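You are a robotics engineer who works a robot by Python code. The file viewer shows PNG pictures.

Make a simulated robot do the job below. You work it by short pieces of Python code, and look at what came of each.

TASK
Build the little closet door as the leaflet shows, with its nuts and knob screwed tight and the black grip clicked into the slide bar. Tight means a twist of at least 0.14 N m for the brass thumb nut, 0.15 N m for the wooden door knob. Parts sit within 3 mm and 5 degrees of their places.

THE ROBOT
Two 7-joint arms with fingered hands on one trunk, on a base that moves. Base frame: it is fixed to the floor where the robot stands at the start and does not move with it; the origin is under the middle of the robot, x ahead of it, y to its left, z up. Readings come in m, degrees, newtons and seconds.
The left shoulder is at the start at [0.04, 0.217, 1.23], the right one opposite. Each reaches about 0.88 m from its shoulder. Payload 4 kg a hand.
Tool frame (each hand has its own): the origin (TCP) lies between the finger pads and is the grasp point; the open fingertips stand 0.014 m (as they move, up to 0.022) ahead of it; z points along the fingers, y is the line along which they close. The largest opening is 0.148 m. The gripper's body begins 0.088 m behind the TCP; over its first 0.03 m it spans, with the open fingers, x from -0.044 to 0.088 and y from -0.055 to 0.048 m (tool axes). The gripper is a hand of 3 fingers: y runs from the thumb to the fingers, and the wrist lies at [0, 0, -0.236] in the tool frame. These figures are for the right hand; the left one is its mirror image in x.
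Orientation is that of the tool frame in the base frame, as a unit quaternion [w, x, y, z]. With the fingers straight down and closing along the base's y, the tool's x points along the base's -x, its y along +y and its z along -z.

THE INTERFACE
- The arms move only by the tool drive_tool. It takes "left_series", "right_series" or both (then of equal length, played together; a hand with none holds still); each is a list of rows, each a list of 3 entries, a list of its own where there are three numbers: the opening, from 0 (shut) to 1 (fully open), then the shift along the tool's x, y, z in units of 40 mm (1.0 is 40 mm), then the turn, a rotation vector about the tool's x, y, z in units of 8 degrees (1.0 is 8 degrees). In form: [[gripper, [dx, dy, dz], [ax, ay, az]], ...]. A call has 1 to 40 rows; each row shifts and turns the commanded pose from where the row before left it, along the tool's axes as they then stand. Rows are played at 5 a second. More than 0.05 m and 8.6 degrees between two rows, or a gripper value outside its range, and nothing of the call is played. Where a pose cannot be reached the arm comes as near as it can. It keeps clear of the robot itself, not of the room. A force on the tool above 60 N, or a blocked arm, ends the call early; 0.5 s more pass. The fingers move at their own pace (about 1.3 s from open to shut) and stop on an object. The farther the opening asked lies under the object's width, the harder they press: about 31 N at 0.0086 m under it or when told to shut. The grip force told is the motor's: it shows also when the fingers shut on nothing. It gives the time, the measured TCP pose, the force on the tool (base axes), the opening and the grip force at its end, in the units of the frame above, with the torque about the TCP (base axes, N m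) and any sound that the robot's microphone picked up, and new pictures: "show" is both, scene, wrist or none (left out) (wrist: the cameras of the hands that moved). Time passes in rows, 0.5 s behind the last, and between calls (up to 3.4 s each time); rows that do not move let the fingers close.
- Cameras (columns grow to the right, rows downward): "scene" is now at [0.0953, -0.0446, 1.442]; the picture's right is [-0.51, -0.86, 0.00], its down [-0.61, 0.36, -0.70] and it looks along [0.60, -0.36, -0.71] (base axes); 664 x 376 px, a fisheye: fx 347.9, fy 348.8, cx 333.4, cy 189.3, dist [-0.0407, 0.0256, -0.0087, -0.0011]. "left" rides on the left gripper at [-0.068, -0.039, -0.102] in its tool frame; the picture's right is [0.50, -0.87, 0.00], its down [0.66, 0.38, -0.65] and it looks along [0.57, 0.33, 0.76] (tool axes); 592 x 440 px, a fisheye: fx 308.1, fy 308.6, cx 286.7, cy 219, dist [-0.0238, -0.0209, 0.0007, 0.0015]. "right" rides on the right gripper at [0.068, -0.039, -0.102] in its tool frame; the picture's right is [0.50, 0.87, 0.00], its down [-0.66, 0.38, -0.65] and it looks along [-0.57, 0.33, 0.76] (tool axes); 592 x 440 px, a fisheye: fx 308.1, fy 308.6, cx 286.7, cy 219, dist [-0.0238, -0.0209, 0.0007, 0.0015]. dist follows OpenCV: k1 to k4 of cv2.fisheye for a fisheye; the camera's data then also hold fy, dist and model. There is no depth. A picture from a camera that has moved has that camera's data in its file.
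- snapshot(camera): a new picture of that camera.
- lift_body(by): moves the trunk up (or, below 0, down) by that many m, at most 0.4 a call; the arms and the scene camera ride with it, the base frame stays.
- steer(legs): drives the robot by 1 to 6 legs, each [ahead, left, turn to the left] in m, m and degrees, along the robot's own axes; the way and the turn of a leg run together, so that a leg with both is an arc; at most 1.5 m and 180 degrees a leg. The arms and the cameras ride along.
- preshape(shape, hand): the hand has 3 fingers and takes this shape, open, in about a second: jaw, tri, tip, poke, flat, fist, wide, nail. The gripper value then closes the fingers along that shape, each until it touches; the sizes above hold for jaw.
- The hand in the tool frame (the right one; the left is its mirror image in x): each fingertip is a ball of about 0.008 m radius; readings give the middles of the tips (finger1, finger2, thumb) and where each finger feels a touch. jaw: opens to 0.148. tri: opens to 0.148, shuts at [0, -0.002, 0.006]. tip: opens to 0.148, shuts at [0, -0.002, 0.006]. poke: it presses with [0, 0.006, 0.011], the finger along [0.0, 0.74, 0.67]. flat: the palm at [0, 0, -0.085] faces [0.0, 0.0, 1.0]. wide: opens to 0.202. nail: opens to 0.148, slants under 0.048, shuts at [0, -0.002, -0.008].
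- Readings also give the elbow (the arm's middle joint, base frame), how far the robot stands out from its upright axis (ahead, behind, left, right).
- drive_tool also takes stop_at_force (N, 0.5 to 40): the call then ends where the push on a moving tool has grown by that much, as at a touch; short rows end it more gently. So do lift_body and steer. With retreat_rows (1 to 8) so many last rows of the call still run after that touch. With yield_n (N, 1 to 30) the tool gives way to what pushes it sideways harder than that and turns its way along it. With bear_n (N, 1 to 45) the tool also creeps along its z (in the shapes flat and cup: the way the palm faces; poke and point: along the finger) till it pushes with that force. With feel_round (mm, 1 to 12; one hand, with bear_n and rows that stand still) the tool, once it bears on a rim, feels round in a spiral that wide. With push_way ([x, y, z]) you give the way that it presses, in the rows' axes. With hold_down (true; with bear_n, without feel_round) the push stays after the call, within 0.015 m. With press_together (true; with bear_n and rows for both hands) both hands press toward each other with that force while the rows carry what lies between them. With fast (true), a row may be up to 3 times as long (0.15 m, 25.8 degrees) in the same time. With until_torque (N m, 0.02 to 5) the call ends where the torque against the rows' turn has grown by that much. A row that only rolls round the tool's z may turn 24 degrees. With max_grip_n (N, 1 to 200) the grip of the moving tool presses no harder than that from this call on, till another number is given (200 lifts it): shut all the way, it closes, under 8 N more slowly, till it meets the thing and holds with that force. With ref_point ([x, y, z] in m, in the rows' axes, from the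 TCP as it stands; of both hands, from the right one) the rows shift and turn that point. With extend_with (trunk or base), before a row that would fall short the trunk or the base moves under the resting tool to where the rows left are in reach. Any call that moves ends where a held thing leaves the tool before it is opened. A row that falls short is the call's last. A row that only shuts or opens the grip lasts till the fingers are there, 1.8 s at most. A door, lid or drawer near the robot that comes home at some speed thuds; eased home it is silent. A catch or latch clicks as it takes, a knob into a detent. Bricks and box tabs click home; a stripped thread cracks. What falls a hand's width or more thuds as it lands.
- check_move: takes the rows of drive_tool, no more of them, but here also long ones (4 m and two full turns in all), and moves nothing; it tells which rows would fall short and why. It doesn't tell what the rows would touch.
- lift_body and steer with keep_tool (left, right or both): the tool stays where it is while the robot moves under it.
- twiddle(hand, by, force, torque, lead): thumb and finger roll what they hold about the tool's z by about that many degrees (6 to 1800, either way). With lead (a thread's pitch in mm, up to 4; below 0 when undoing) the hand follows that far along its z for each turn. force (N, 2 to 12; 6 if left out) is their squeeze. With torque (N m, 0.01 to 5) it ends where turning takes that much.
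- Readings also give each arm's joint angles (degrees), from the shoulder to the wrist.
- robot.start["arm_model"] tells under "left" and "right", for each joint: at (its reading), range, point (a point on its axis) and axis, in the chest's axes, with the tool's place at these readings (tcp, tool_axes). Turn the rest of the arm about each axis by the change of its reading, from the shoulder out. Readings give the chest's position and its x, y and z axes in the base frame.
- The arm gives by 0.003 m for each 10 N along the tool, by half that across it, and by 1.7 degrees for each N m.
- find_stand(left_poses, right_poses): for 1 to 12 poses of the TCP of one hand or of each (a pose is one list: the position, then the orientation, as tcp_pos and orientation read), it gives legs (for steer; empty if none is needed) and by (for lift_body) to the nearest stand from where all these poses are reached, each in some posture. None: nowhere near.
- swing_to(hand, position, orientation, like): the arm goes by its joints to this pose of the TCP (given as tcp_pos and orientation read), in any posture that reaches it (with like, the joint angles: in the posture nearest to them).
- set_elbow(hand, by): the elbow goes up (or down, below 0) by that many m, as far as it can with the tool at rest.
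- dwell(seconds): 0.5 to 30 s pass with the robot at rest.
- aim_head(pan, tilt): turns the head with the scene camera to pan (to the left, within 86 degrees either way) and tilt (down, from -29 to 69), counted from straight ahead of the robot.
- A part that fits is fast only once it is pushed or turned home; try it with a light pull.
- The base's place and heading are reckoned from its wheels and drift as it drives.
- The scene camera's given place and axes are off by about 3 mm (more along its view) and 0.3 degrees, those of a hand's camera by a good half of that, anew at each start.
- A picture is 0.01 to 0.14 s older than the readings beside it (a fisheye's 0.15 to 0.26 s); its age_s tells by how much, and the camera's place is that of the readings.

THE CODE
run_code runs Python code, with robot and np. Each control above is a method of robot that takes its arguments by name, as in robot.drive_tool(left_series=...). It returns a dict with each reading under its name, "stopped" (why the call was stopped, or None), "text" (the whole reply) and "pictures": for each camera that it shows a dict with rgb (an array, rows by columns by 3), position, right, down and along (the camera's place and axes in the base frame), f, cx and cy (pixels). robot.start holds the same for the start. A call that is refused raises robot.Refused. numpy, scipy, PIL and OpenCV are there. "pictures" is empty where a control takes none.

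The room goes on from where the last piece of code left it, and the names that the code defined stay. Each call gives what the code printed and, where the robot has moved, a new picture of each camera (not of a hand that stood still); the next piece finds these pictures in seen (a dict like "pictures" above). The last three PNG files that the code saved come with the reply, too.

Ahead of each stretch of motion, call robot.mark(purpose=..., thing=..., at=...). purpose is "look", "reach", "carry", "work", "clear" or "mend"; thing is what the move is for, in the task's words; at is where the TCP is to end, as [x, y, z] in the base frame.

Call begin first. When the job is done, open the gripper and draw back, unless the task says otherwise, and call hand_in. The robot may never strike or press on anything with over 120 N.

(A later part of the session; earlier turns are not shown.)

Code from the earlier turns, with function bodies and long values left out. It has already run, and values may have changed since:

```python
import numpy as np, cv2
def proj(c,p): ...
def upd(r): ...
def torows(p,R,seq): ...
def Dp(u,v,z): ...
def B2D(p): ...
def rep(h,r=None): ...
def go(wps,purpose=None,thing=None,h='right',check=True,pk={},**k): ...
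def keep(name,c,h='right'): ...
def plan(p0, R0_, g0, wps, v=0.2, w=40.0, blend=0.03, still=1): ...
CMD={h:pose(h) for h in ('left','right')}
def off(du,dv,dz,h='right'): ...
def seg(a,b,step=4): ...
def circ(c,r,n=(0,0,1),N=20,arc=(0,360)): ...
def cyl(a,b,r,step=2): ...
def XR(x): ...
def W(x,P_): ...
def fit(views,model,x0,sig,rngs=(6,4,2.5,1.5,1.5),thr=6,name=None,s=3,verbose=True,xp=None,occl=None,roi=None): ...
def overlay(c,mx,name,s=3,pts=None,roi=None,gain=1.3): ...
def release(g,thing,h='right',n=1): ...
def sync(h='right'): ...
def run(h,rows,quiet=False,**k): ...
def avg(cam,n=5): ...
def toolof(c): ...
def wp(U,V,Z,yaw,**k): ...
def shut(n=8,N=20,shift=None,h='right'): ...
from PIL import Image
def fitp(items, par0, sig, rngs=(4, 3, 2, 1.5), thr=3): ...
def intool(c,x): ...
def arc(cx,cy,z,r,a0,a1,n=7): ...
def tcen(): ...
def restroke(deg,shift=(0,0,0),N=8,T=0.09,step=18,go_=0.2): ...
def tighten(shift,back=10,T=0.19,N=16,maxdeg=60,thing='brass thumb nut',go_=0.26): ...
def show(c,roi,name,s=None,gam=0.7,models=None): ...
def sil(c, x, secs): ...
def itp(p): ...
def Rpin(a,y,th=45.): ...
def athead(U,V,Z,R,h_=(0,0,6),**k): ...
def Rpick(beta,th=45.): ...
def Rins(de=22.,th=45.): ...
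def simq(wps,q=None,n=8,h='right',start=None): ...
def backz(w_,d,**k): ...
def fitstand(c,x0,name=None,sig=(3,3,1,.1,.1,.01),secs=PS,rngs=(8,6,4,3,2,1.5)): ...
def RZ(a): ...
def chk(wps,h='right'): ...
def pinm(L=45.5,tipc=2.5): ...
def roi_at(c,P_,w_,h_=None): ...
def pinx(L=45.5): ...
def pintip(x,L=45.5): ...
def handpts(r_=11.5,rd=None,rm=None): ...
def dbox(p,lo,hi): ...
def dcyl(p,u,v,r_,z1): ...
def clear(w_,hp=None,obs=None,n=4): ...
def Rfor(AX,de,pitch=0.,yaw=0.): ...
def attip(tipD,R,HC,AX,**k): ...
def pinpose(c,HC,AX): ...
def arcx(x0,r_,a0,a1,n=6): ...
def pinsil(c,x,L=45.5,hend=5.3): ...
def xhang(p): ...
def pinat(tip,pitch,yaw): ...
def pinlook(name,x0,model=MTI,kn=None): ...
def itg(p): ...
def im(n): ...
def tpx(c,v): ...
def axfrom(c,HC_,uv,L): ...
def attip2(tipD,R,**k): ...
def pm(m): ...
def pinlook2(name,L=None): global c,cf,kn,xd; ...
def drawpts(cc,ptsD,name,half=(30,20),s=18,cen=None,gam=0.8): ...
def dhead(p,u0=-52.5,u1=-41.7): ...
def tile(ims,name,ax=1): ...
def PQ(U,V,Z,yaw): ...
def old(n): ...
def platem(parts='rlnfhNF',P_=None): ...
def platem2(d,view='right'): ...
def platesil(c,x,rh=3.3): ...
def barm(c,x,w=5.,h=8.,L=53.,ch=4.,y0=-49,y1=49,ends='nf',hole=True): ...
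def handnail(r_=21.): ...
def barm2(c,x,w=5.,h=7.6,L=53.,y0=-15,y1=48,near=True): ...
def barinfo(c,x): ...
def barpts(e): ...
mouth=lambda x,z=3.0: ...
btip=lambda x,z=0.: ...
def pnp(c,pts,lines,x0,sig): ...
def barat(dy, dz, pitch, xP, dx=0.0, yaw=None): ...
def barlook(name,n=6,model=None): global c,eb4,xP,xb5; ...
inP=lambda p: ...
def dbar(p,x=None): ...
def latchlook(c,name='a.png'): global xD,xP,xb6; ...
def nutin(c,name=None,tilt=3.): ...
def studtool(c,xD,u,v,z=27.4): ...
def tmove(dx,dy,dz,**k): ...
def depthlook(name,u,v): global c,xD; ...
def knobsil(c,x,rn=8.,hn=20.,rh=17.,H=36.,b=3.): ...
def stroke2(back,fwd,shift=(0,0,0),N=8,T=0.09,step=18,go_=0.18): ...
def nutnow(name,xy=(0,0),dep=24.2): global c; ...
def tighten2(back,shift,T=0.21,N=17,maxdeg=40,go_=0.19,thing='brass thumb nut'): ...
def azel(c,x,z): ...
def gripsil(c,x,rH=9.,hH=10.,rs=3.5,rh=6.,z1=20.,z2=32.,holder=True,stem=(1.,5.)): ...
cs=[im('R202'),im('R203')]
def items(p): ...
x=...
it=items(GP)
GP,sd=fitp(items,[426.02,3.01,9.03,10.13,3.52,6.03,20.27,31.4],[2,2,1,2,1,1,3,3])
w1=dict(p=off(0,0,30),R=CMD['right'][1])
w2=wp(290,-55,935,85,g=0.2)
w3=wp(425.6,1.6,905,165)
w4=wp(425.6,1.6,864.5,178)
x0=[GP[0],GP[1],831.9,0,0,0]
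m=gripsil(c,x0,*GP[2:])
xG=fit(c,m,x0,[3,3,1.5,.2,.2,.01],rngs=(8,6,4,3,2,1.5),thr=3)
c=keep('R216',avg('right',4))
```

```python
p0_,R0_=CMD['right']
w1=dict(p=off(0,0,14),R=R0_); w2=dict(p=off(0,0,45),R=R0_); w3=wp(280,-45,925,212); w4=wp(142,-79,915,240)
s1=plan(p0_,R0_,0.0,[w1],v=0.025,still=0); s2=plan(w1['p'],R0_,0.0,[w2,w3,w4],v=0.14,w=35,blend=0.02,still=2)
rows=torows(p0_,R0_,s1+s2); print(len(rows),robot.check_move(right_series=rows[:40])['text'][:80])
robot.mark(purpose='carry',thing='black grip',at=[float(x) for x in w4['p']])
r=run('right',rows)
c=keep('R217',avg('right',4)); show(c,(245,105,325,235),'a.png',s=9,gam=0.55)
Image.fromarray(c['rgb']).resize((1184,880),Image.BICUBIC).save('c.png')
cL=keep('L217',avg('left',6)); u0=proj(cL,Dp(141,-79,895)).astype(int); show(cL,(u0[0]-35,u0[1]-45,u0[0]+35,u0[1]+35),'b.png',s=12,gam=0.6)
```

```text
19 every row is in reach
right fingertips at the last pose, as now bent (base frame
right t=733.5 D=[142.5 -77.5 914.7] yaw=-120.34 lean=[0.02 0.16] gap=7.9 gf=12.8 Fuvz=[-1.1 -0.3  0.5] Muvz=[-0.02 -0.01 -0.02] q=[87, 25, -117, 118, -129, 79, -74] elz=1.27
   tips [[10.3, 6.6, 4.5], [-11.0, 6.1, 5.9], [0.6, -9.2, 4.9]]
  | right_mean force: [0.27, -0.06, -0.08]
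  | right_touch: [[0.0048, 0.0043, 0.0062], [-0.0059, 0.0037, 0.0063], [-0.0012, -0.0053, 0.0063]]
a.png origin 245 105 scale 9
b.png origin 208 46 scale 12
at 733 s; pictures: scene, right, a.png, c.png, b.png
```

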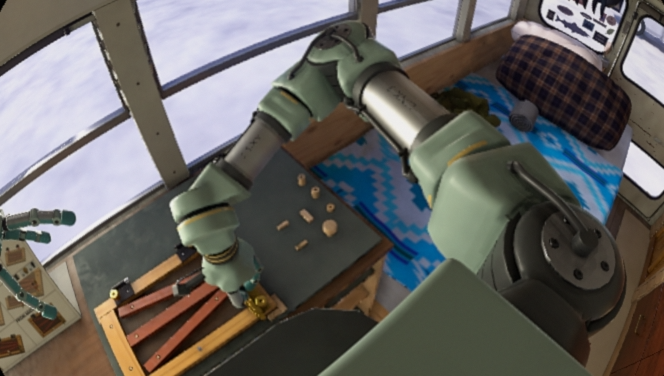

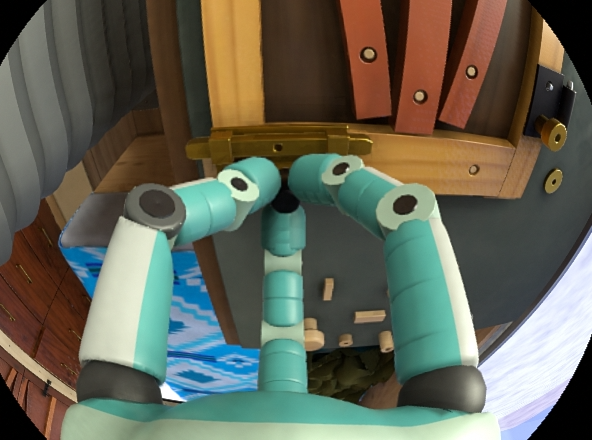

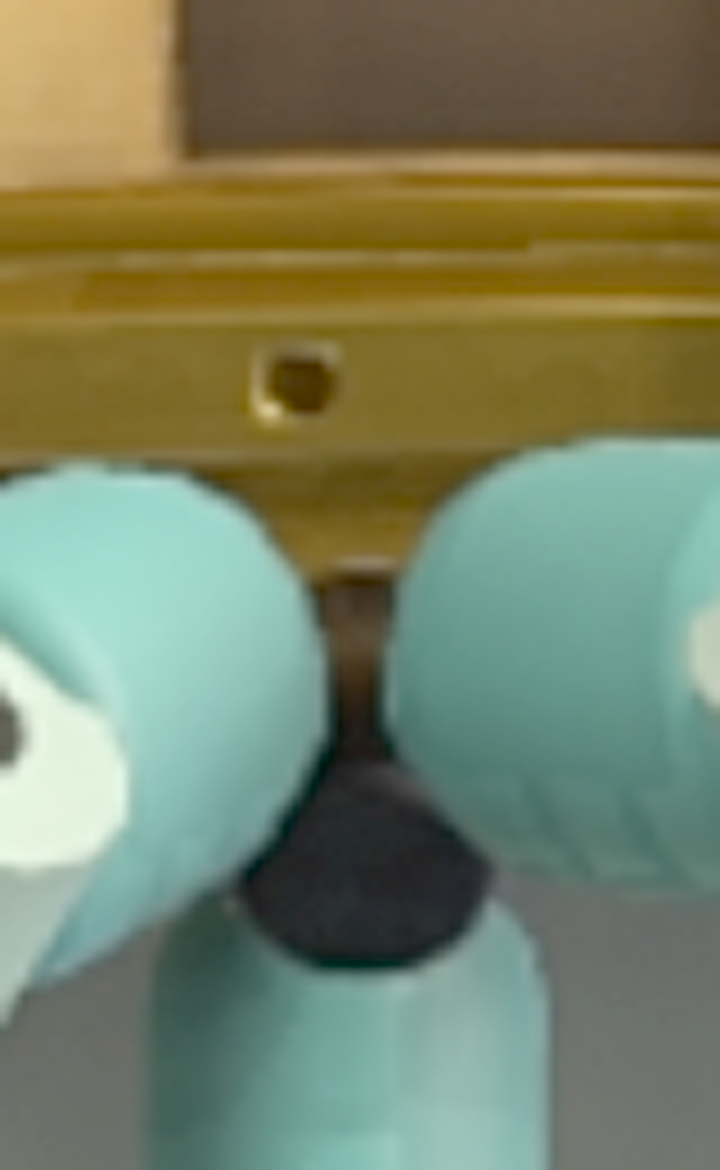

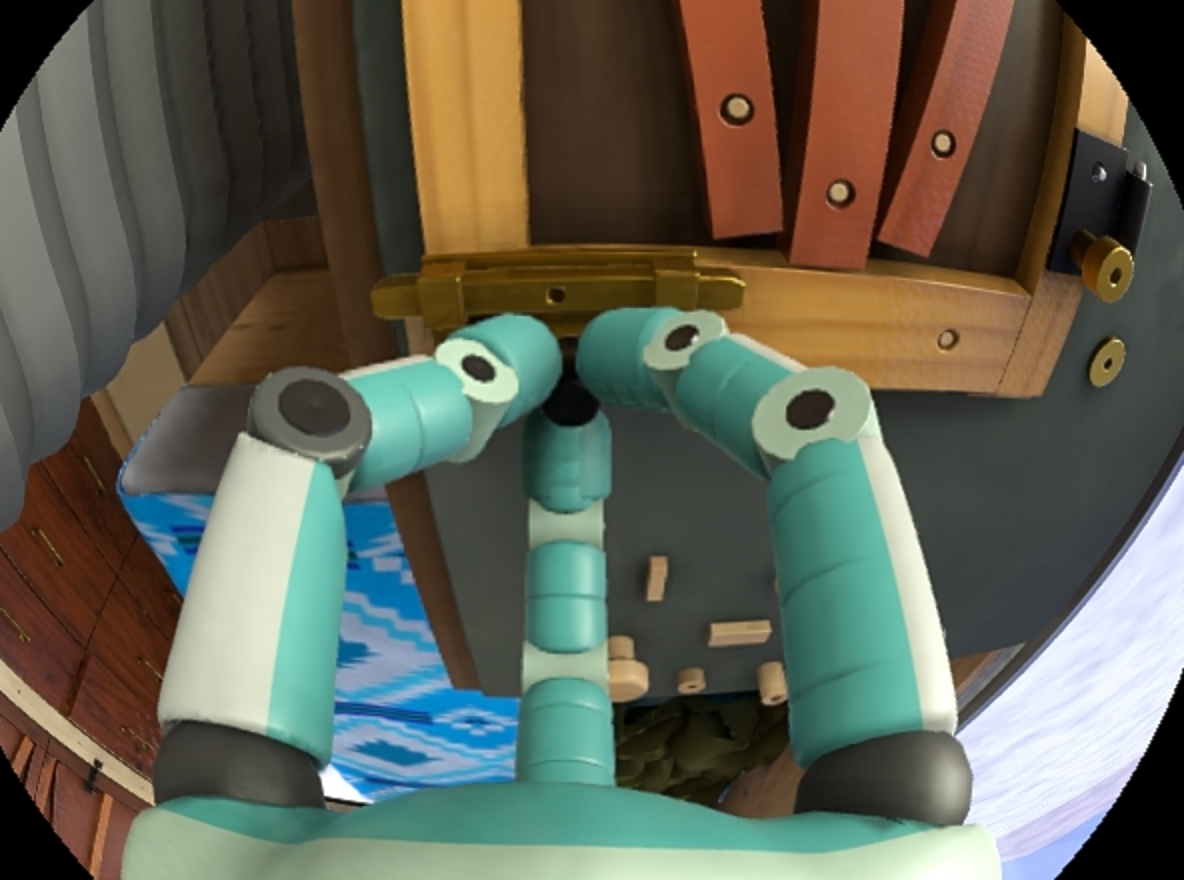

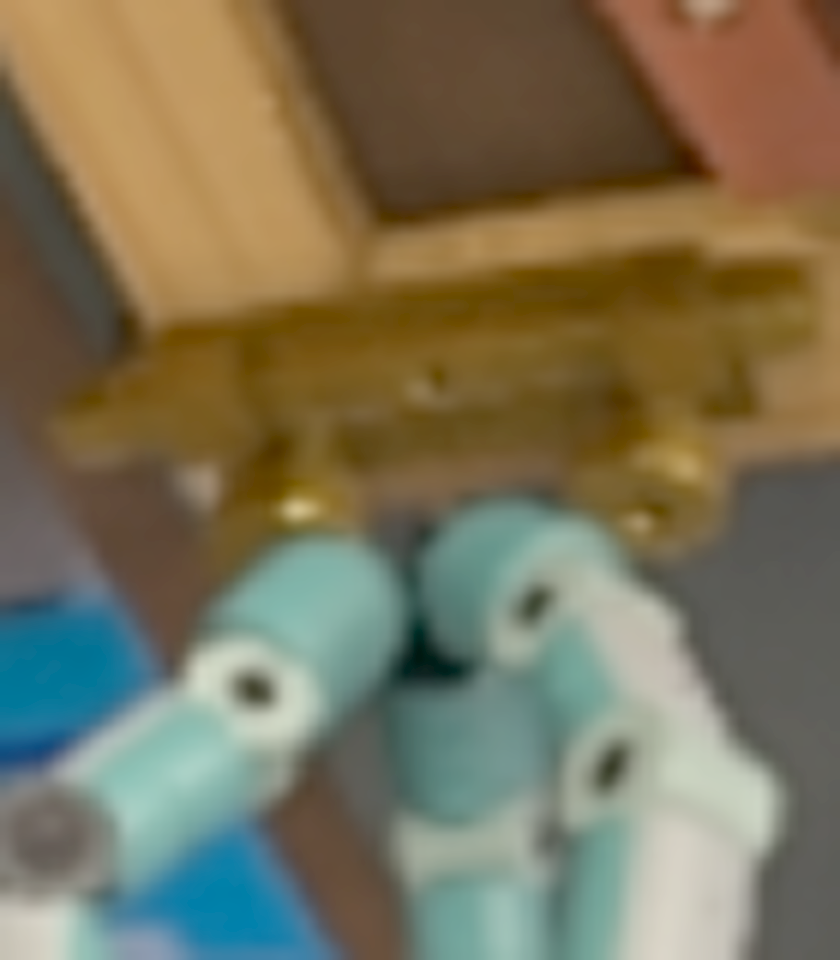

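```python
c=im('R217'); pt,Rt=toolof(c)
def drawtool(cc,pts,roi,s=20,gam=0.55):
    x0,y0,x1,y1=roi; I=cv2.resize(cc['rgb'][y0:y1,x0:x1].astype(np.float32),None,fx=s,fy=s,interpolation=cv2.INTER_CUBIC); I=np.ascontiguousarray((255*(np.clip(I,0,255)/255)**gam).astype(np.uint8))
    pt,Rt=toolof(cc)
    if len(pts):
        for a in proj(cc,pt+np.array(pts)@Rt.T/1000): cv2.circle(I,tuple((((a-[x0,y0]+.5)*s-.5)).round().astype(int).tolist()),2,(0,255,0),-1)
    return I
def ring(cx,cy,z,r_,n=36): return [(cx+r_*np.cos(a),cy+r_*np.sin(a),z) for a in np.linspace(0,2*np.pi,n,endpoint=False)]
gx,gy=1.5,0.8
pts=ring(gx,gy,-0.5,5.7)+ring(gx,gy,20.7,3.5)+ring(gx,gy,27,2.3)
roi=(268,158,304,218)
tile([drawtool(im('R216'),[],roi,18),drawtool(c,[],roi,18),drawtool(c,pts,roi,18)],'a.png')
MG=[seg((40,-90,13.8),(120,-90,13.8),3),seg((40,-118.5,13.8),(120,-118.5,13.8),3),circ((157.5,55,14),2.6),seg((180,20,13.8),(180,80,13.8),3),circ((88.3,-32.8,14),2.6),circ((88.3,32.8,14),2.6),circ((110,0,14),2.6)]
xD=fit(c,MG,[2,1.5,841,0,0,0],[3,3,3,.3,.3,.5],rngs=(8,6,4,3,2,1.5),thr=4)
xb6=np.r_[xD[:3]+XR(xD)@[140.3,-79.7,17.3],0,0,xD[5]]
MB6=[seg((5.2,-47,7.7),(5.2,-41,7.7),1),seg((-5.2,-47,7.7),(-5.2,-41,7.7),1),seg((5.2,-14,7.7),(5.2,6,7.7),1.5),seg((-5.2,-20,7.7),(-5.2,20,7.7),1.5),circ((0,0,7.7),2.4,N=20),seg((-2.2,-52.7,7.7),(2.2,-52.7,7.7),.4),seg((-2.2,52.7,7.7),(2.2,52.7,7.7),.4),seg((-5.2,47,7.7),(-5.2,41,7.7),1)]
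xb6=fit(c,MB6,xb6,[2,2,.5,.3,.3,1],rngs=(4,3,2,1.3),thr=3)
overlay(c,[(MG,xD),(MB6,xb6)],'b.png',roi=(175,40,490,200))
print('hole in door',(XR(xD).T@(xb6[:3]-xD[:3])).round(2),'hole top in tool',(Rt.T@(W(xb6,np.array([0,0,8.]))-pt)*1000).round(2))
```

```text
fit [  2.09   1.12 840.56  -0.33   0.12  -0.08] sd [0.1  0.16 0.43 0.18 0.18 0.09] n 131 med 0.25
fit [142.71 -80.14 857.23  -0.11  -0.04   1.14] sd [0.14 0.09 0.23 0.27 0.3  0.19] n 94 med 0.18
hole in door [140.7  -81.16  16.5 ] hole top in tool [-0.1  -2.64 50.13]
at 733 s; pictures: a.png, b.png
```

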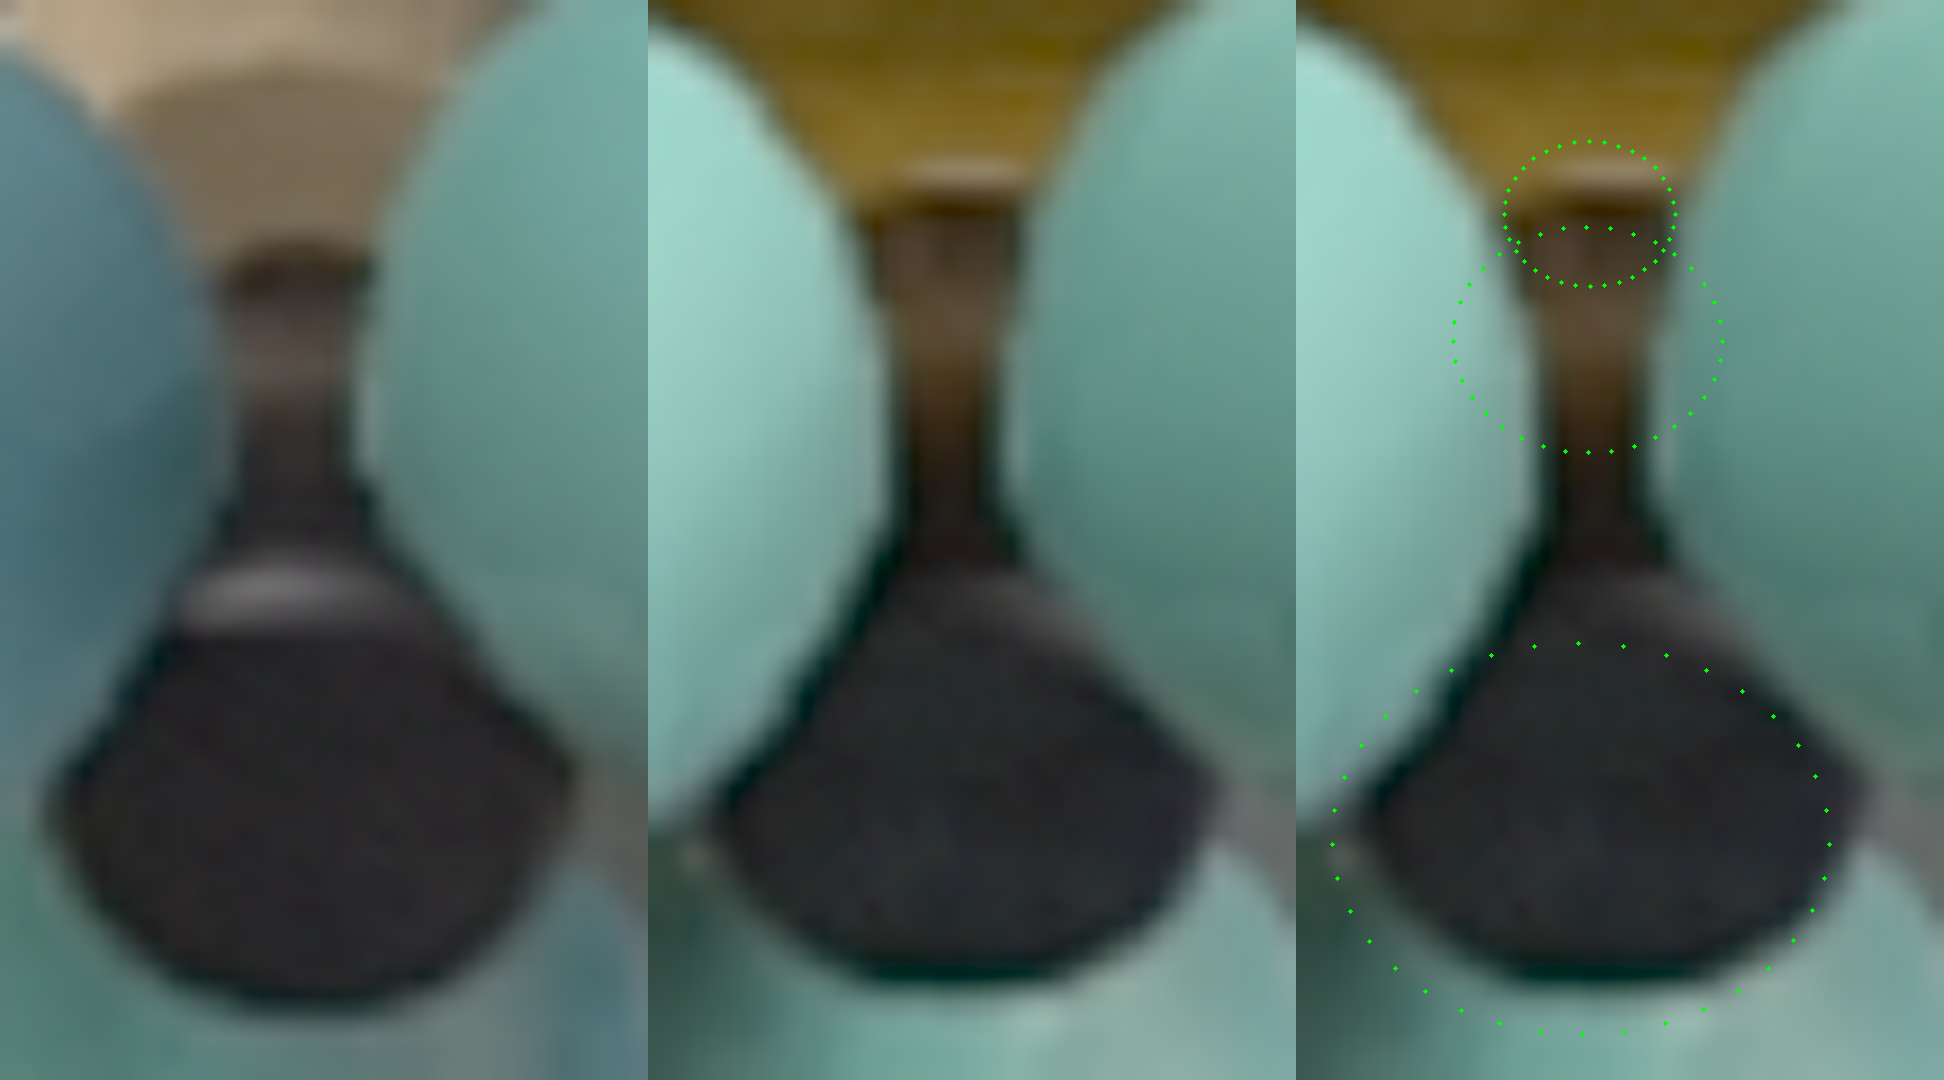

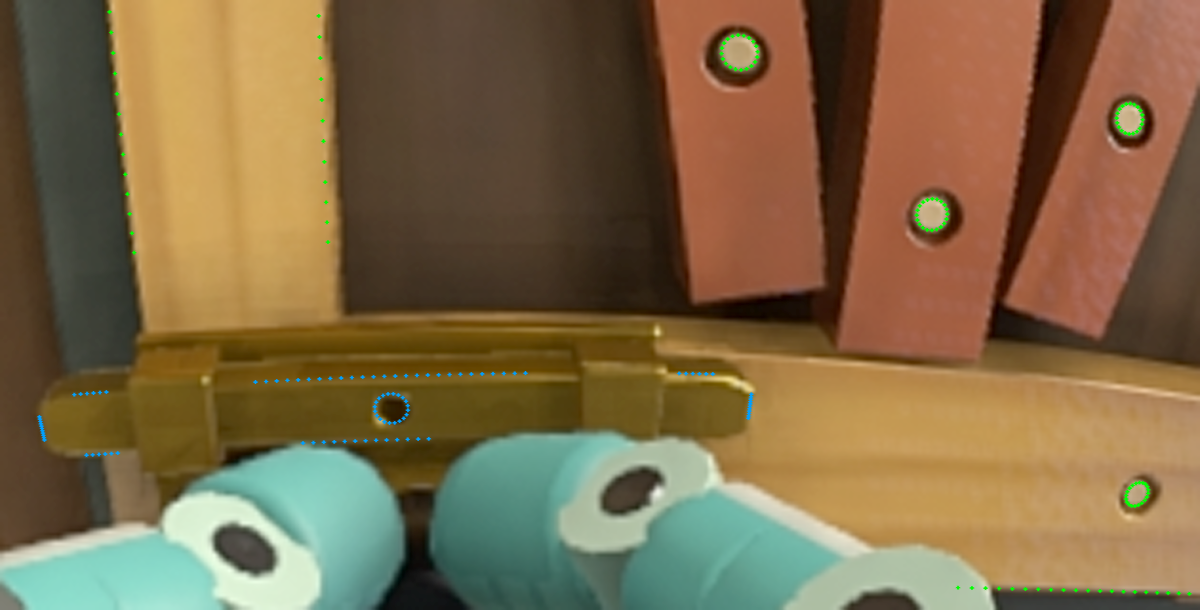

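```python
r=go([tmove(-2.2,-3.7,9),tmove(-2.2,-3.7,21.3)],'carry','black grip',pk=dict(v=0.03,blend=0.004,still=2))
def holelook(name,gxy=(2.1,1.03),dep=26.):
    global c,xD,xb6
    c=keep(name,avg('right',5)); pt,Rt=toolof(c)
    xD=fit(c,MG[1:],xD,[3,3,3,.3,.3,.5],rngs=(6,4,3,2,1.5),thr=4)
    m=[MB6[i] for i in(0,1,3,5,6,7)]
    xb6=fit(c,m,np.r_[xD[:3]+XR(xD)@[140.7,-81.16,16.5],0,0,xD[5]+1.2],[2,2,.4,.3,.3,1],rngs=(4,3,2,1.3),thr=3)
    overlay(c,[(MG[1:],xD),(m,xb6)],'b.png',roi=(160,40,500,220))
    h=Rt.T@(W(xb6,np.array([0,0,8.]))-pt)*1000
    print('hole in door',(XR(xD).T@(xb6[:3]-xD[:3])).round(2),'hole top in tool',h.round(2))
    roi=(268,152,304,218); tile([drawtool(c,[],roi,16),drawtool(c,ring(h[0],h[1],h[2],2.4)+ring(gxy[0],gxy[1],dep,2.0,18),roi,16)],'a.png'); return h
h=holelook('R218')
```

```text
right t=734.9 D=[142.1 -82.3 892.3] yaw=-120.34 lean=[0.02 0.16] gap=7.9 gf=12.9 Fuvz=[ 0.7 -0.2  0.1] Muvz=[0.02 0.01 0.01] q=[85, 24, -118, 117, -132, 78, -73] elz=1.26
   tips [[10.3, 6.6, 4.5], [-11.0, 6.1, 5.9], [0.6, -9.2, 4.9]]
  | right_mean force: [-0.01, -0.12, -0.26]
  | right_touch: [[0.0063, 0.0042, 0.0067], [-0.0063, 0.0042, 0.0051], [-0.0002, -0.0046, 0.0051]]
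fit [  0.36   1.04 839.77  -0.2    0.08  -0.03] sd [0.09 0.16 0.36 0.16 0.16 0.09] n 120 med 0.23
fit [141.32 -79.94 856.45  -0.01   0.02   1.4 ] sd [0.15 0.11 0.19 0.3  0.3  0.21] n 44 med 0.05
hole in door [140.97 -80.98  16.6 ] hole top in tool [ 1.53  1.39 29.02]
at 735 s; pictures: scene, right, b.png, a.png
```

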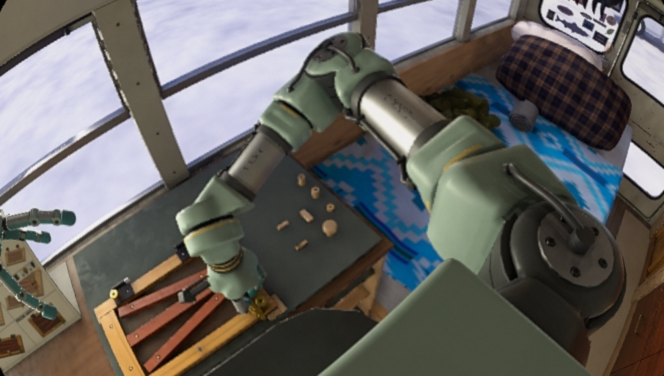

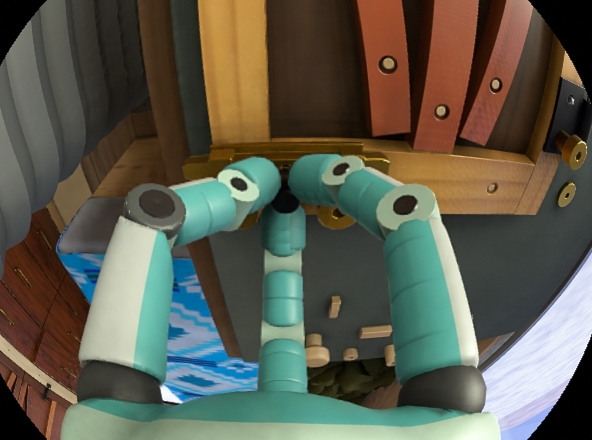

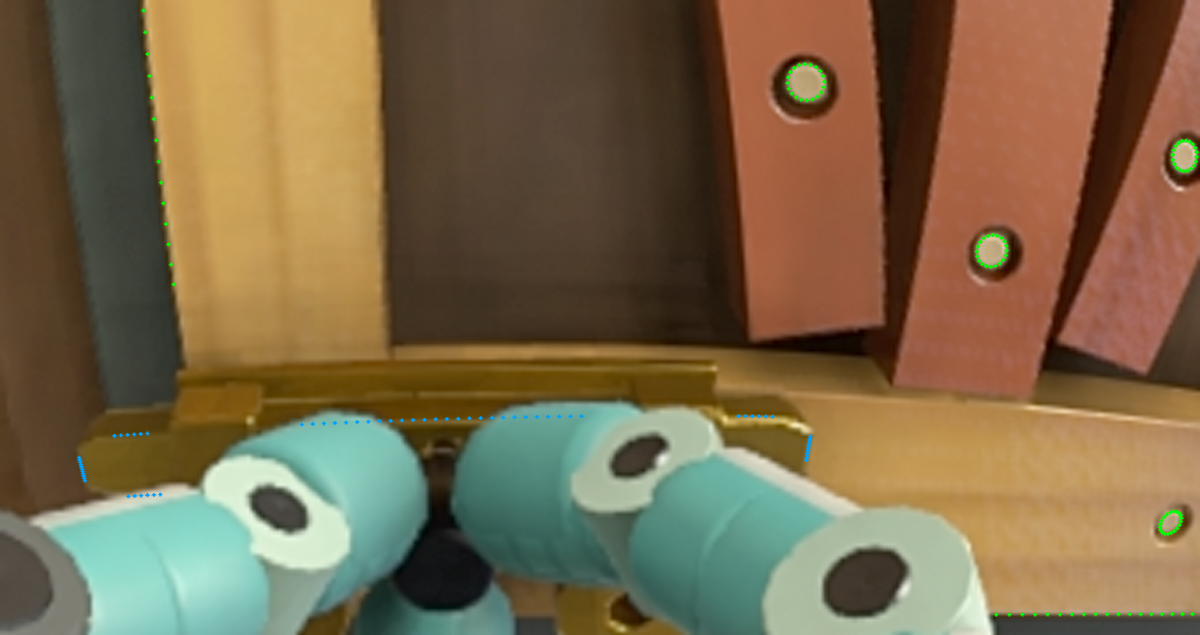

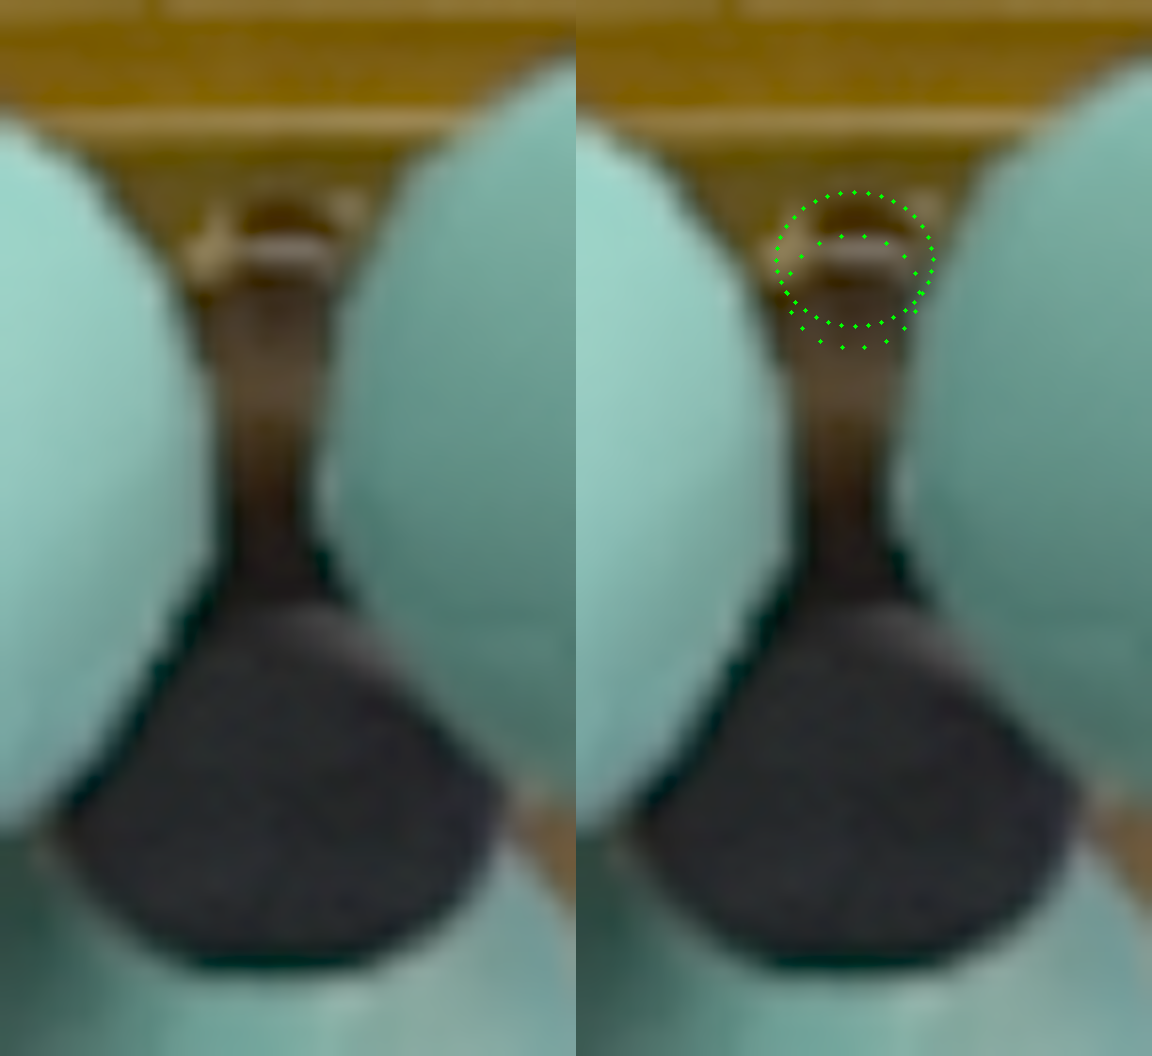

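```python
p0_,R0_=CMD['right']; w1=tmove(-0.45,0.35,0.5); w2=tmove(-0.45,0.35,10)
s1=plan(p0_,R0_,0.0,[w1],v=0.006,still=1); s2=plan(w1['p'],w1['R'],0.0,[w2],v=0.007,still=0)
robot.mark(purpose='carry',thing='black grip',at=[float(x) for x in w2['p']])
r=run('right',torows(p0_,R0_,s1+s2),stop_at_force=3)
upd(robot.dwell(seconds=0.5)); rep('right')
h=holelook('R219')
```

```text
right t=737.1 D=[142.3 -81.8 887.3] yaw=-120.34 lean=[0.02 0.16] gap=8.3 gf=17.0 Fuvz=[-1.2 -0.2 -0.5] Muvz=[-0.    0.04  0.02] q=[84, 24, -118, 116, -132, 77, -73] elz=1.25
   tips [[10.3, 6.6, 4.5], [-11.0, 5.1, 4.6], [0.6, -9.2, 4.9]]
  STOPPED: stopped in row 8 (right hand): the force on the tool changed by as much as was asked; the commanded pose now lies on the row's line, as far along as the tool got
  | right_touch: [[0.0052, 0.0043, 0.0061], [-0.0054, 0.0042, 0.0049], [-0.0001, -0.0054, 0.0047]]
  | heard: snap
  | stopped in row 8 (right hand): the force on the tool changed by as much as was asked; the commanded pose now lies on the row's line, as far along as the tool got
right t=737.6 D=[142.5 -81.8 887.7] yaw=-120.34 lean=[0.02 0.16] gap=8.3 gf=17.4 Fuvz=[-1.1  0.2 -1.6] Muvz=[0.01 0.02 0.  ] q=[84, 25, -118, 117, -132, 77, -73] elz=1.25
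   tips [[10.3, 6.6, 4.5], [-10.3, 5.4, 4.9], [0.6, -9.2, 4.9]]
fit [  0.73   0.78 840.29  -0.2   -0.02  -0.  ] sd [0.09 0.16 0.35 0.15 0.15 0.08] n 120 med 0.22
fit [142.48 -79.42 857.56   0.     0.01   1.06] sd [0.18 0.14 0.24 0.29 0.3  0.21] n 37 med 0.09
hole in door [141.75 -80.25  16.94] hole top in tool [ 1.71  1.17 22.92]
at 738 s; pictures: scene, right, b.png, a.png
```

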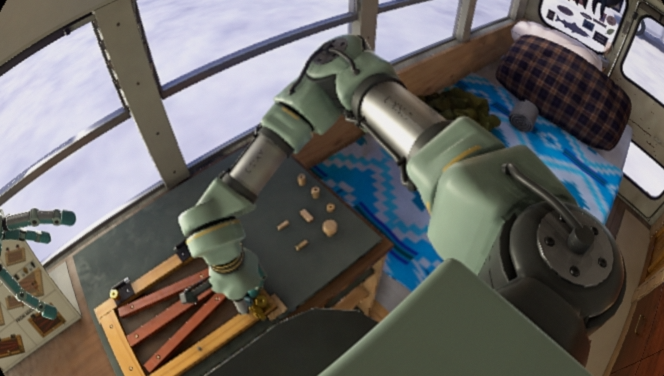

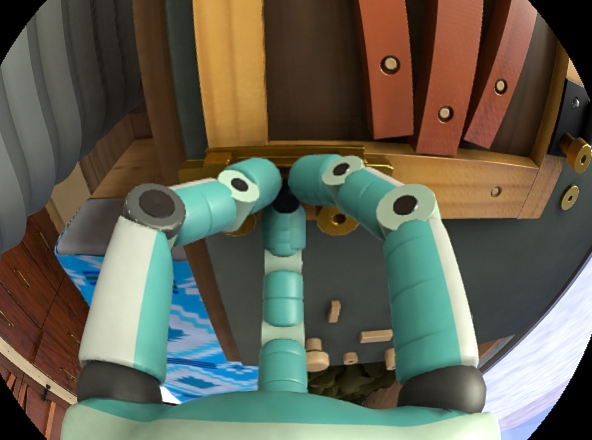

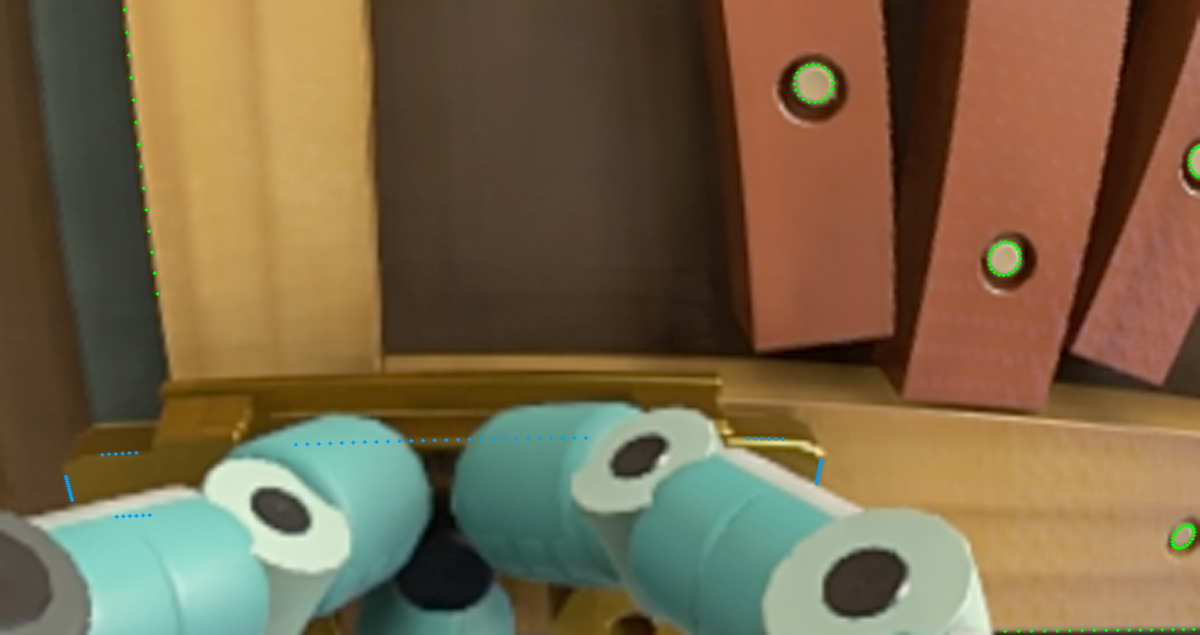

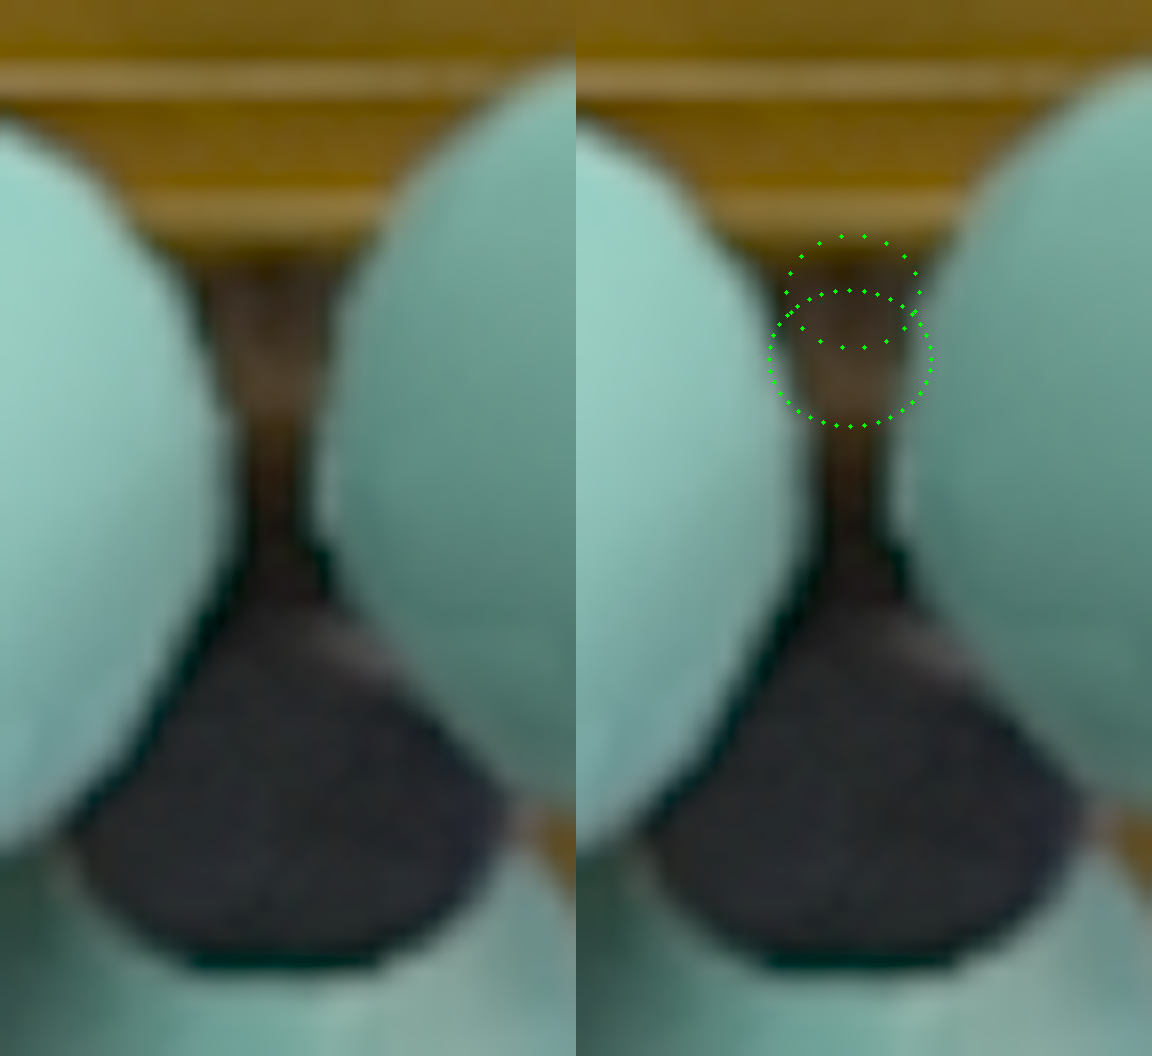

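```python
robot.mark(purpose='work',thing='black grip',at=[float(x) for x in off(0,0,-3)])
r=run('right',[[0.0,[0,0,1.0/40],[0,0,0]]]*8,stop_at_force=12)
h=holelook('R220')
```

```text
right t=740.4 D=[142.1 -81.9 886.8] yaw=-120.34 lean=[0.02 0.16] gap=8.9 gf=18.2 Fuvz=[-1.3 -1.1  2.7] Muvz=[ 0.01 -0.03 -0.02] q=[84, 24, -118, 116, -132, 77, -73] elz=1.25
   tips [[10.3, 6.6, 4.5], [-10.3, 5.4, 4.9], [0.6, -9.2, 4.9]]
  STOPPED: stopped in row 8 (right hand): the force on the tool changed by as much as was asked; the commanded pose now lies on the row's line, as far along as the tool got
  | right_touch: [[0.0054, 0.004, 0.0054], [-0.0057, 0.0041, 0.0044], [0.0, -0.005, 0.0052]]
  | stopped in row 8 (right hand): the force on the tool changed by as much as was asked; the commanded pose now lies on the row's line, as far along as the tool got
fit [  1.78   1.77 840.31  -0.3   -0.02   0.02] sd [0.09 0.16 0.34 0.15 0.15 0.08] n 120 med 0.23
fit [143.21 -78.7  857.3    0.02   0.     0.78] sd [0.2  0.14 0.23 0.3  0.3  0.24] n 37 med 0.05
hole in door [141.41 -80.6   16.53] hole top in tool [ 1.55  1.26 22.19]
at 740 s; pictures: scene, b.png, a.png
```

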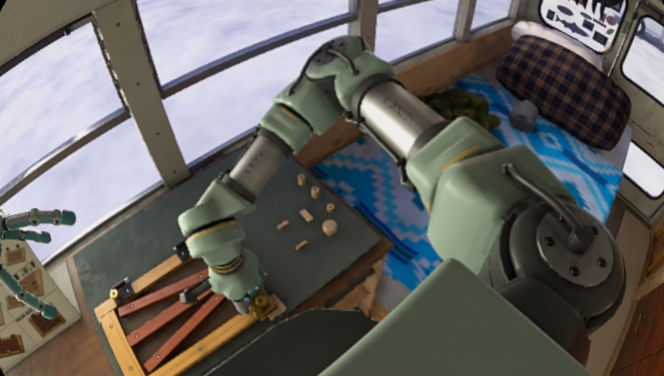

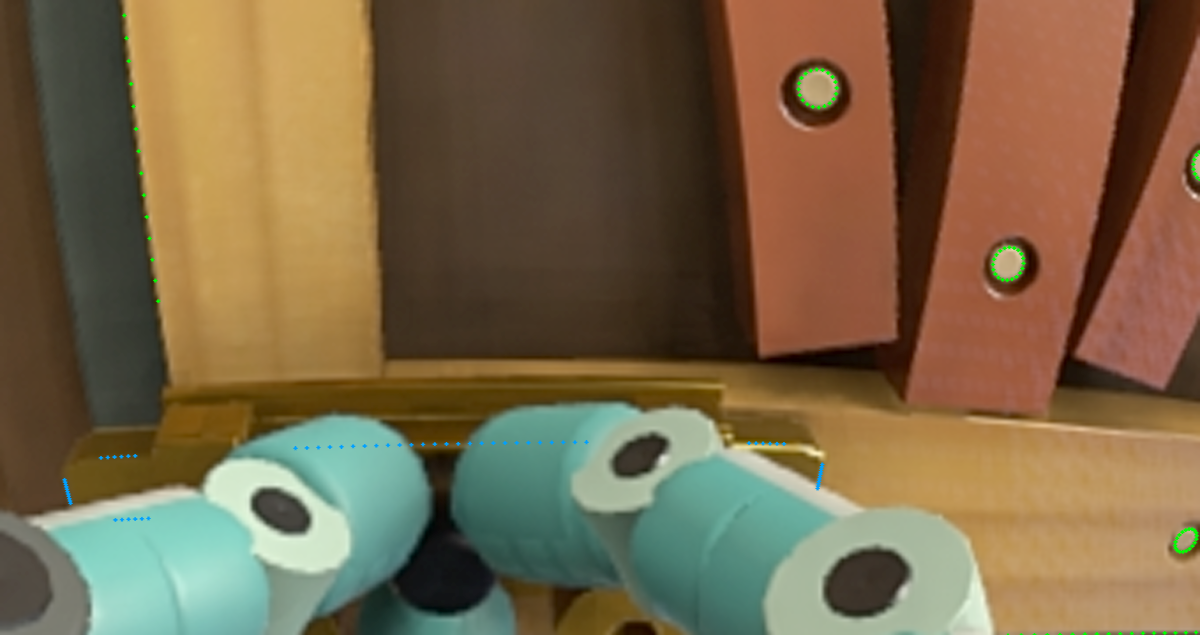

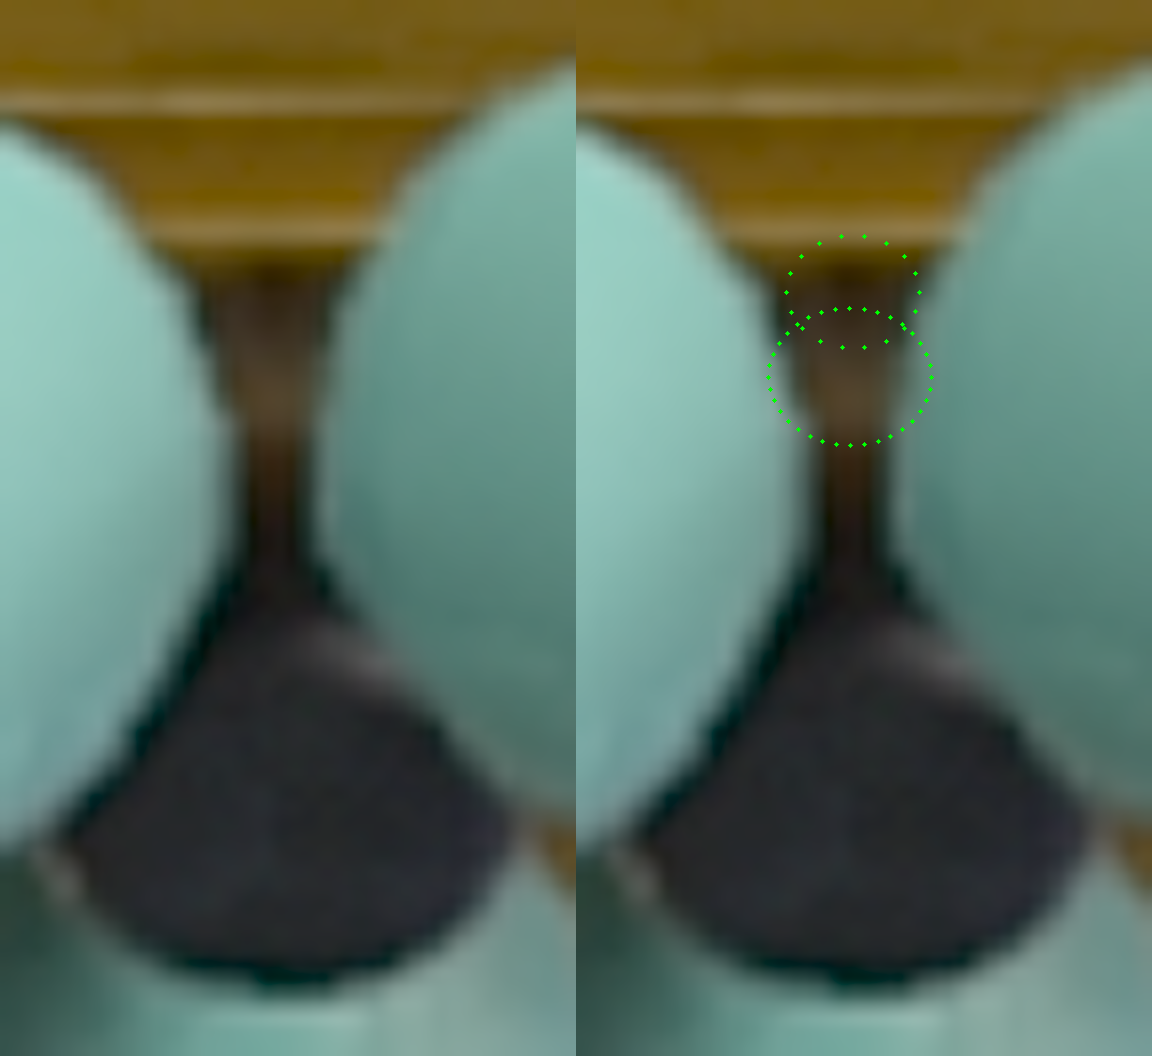

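```python
robot.mark(purpose='work',thing='black grip',at=[float(x) for x in off(0,0,3)])
r=run('right',[[0.0,[0,0,-0.7/40],[0,0,0]]]*7,stop_at_force=6.5)
h=holelook('R221')
```

```text
right t=742.6 D=[142.2 -82.4 889.2] yaw=-120.34 lean=[0.02 0.16] gap=8.0 gf=17.9 Fuvz=[ 0.6  1.2 -1. ] Muvz=[0. 0. 0.] q=[84, 24, -118, 117, -132, 77, -73] elz=1.25
   tips [[10.3, 6.6, 4.5], [-10.3, 5.4, 4.9], [0.6, -9.2, 4.9]]
  STOPPED: stopped in row 7 (right hand): the force on the tool changed by as much as was asked; the commanded pose now lies on the row's line, as far along as the tool got
  | right_touch: [[0.0062, 0.004, 0.0065], [-0.006, 0.0046, 0.0048], [-0.001, -0.0045, 0.0046]]
  | heard: pop
  | stopped in row 7 (right hand): the force on the tool changed by as much as was asked; the commanded pose now lies on the row's line, as far along as the tool got
fit [ -0.17   0.67 837.62  -0.19   0.01  -0.01] sd [0.1  0.16 0.37 0.16 0.16 0.09] n 120 med 0.23
fit [141.5  -80.21 854.46   0.     0.     1.06] sd [0.17 0.12 0.21 0.3  0.3  0.21] n 38 med 0.05
hole in door [141.68 -80.93  16.62] hole top in tool [ 1.7   1.28 25.47]
at 743 s; pictures: scene, b.png, a.png
```

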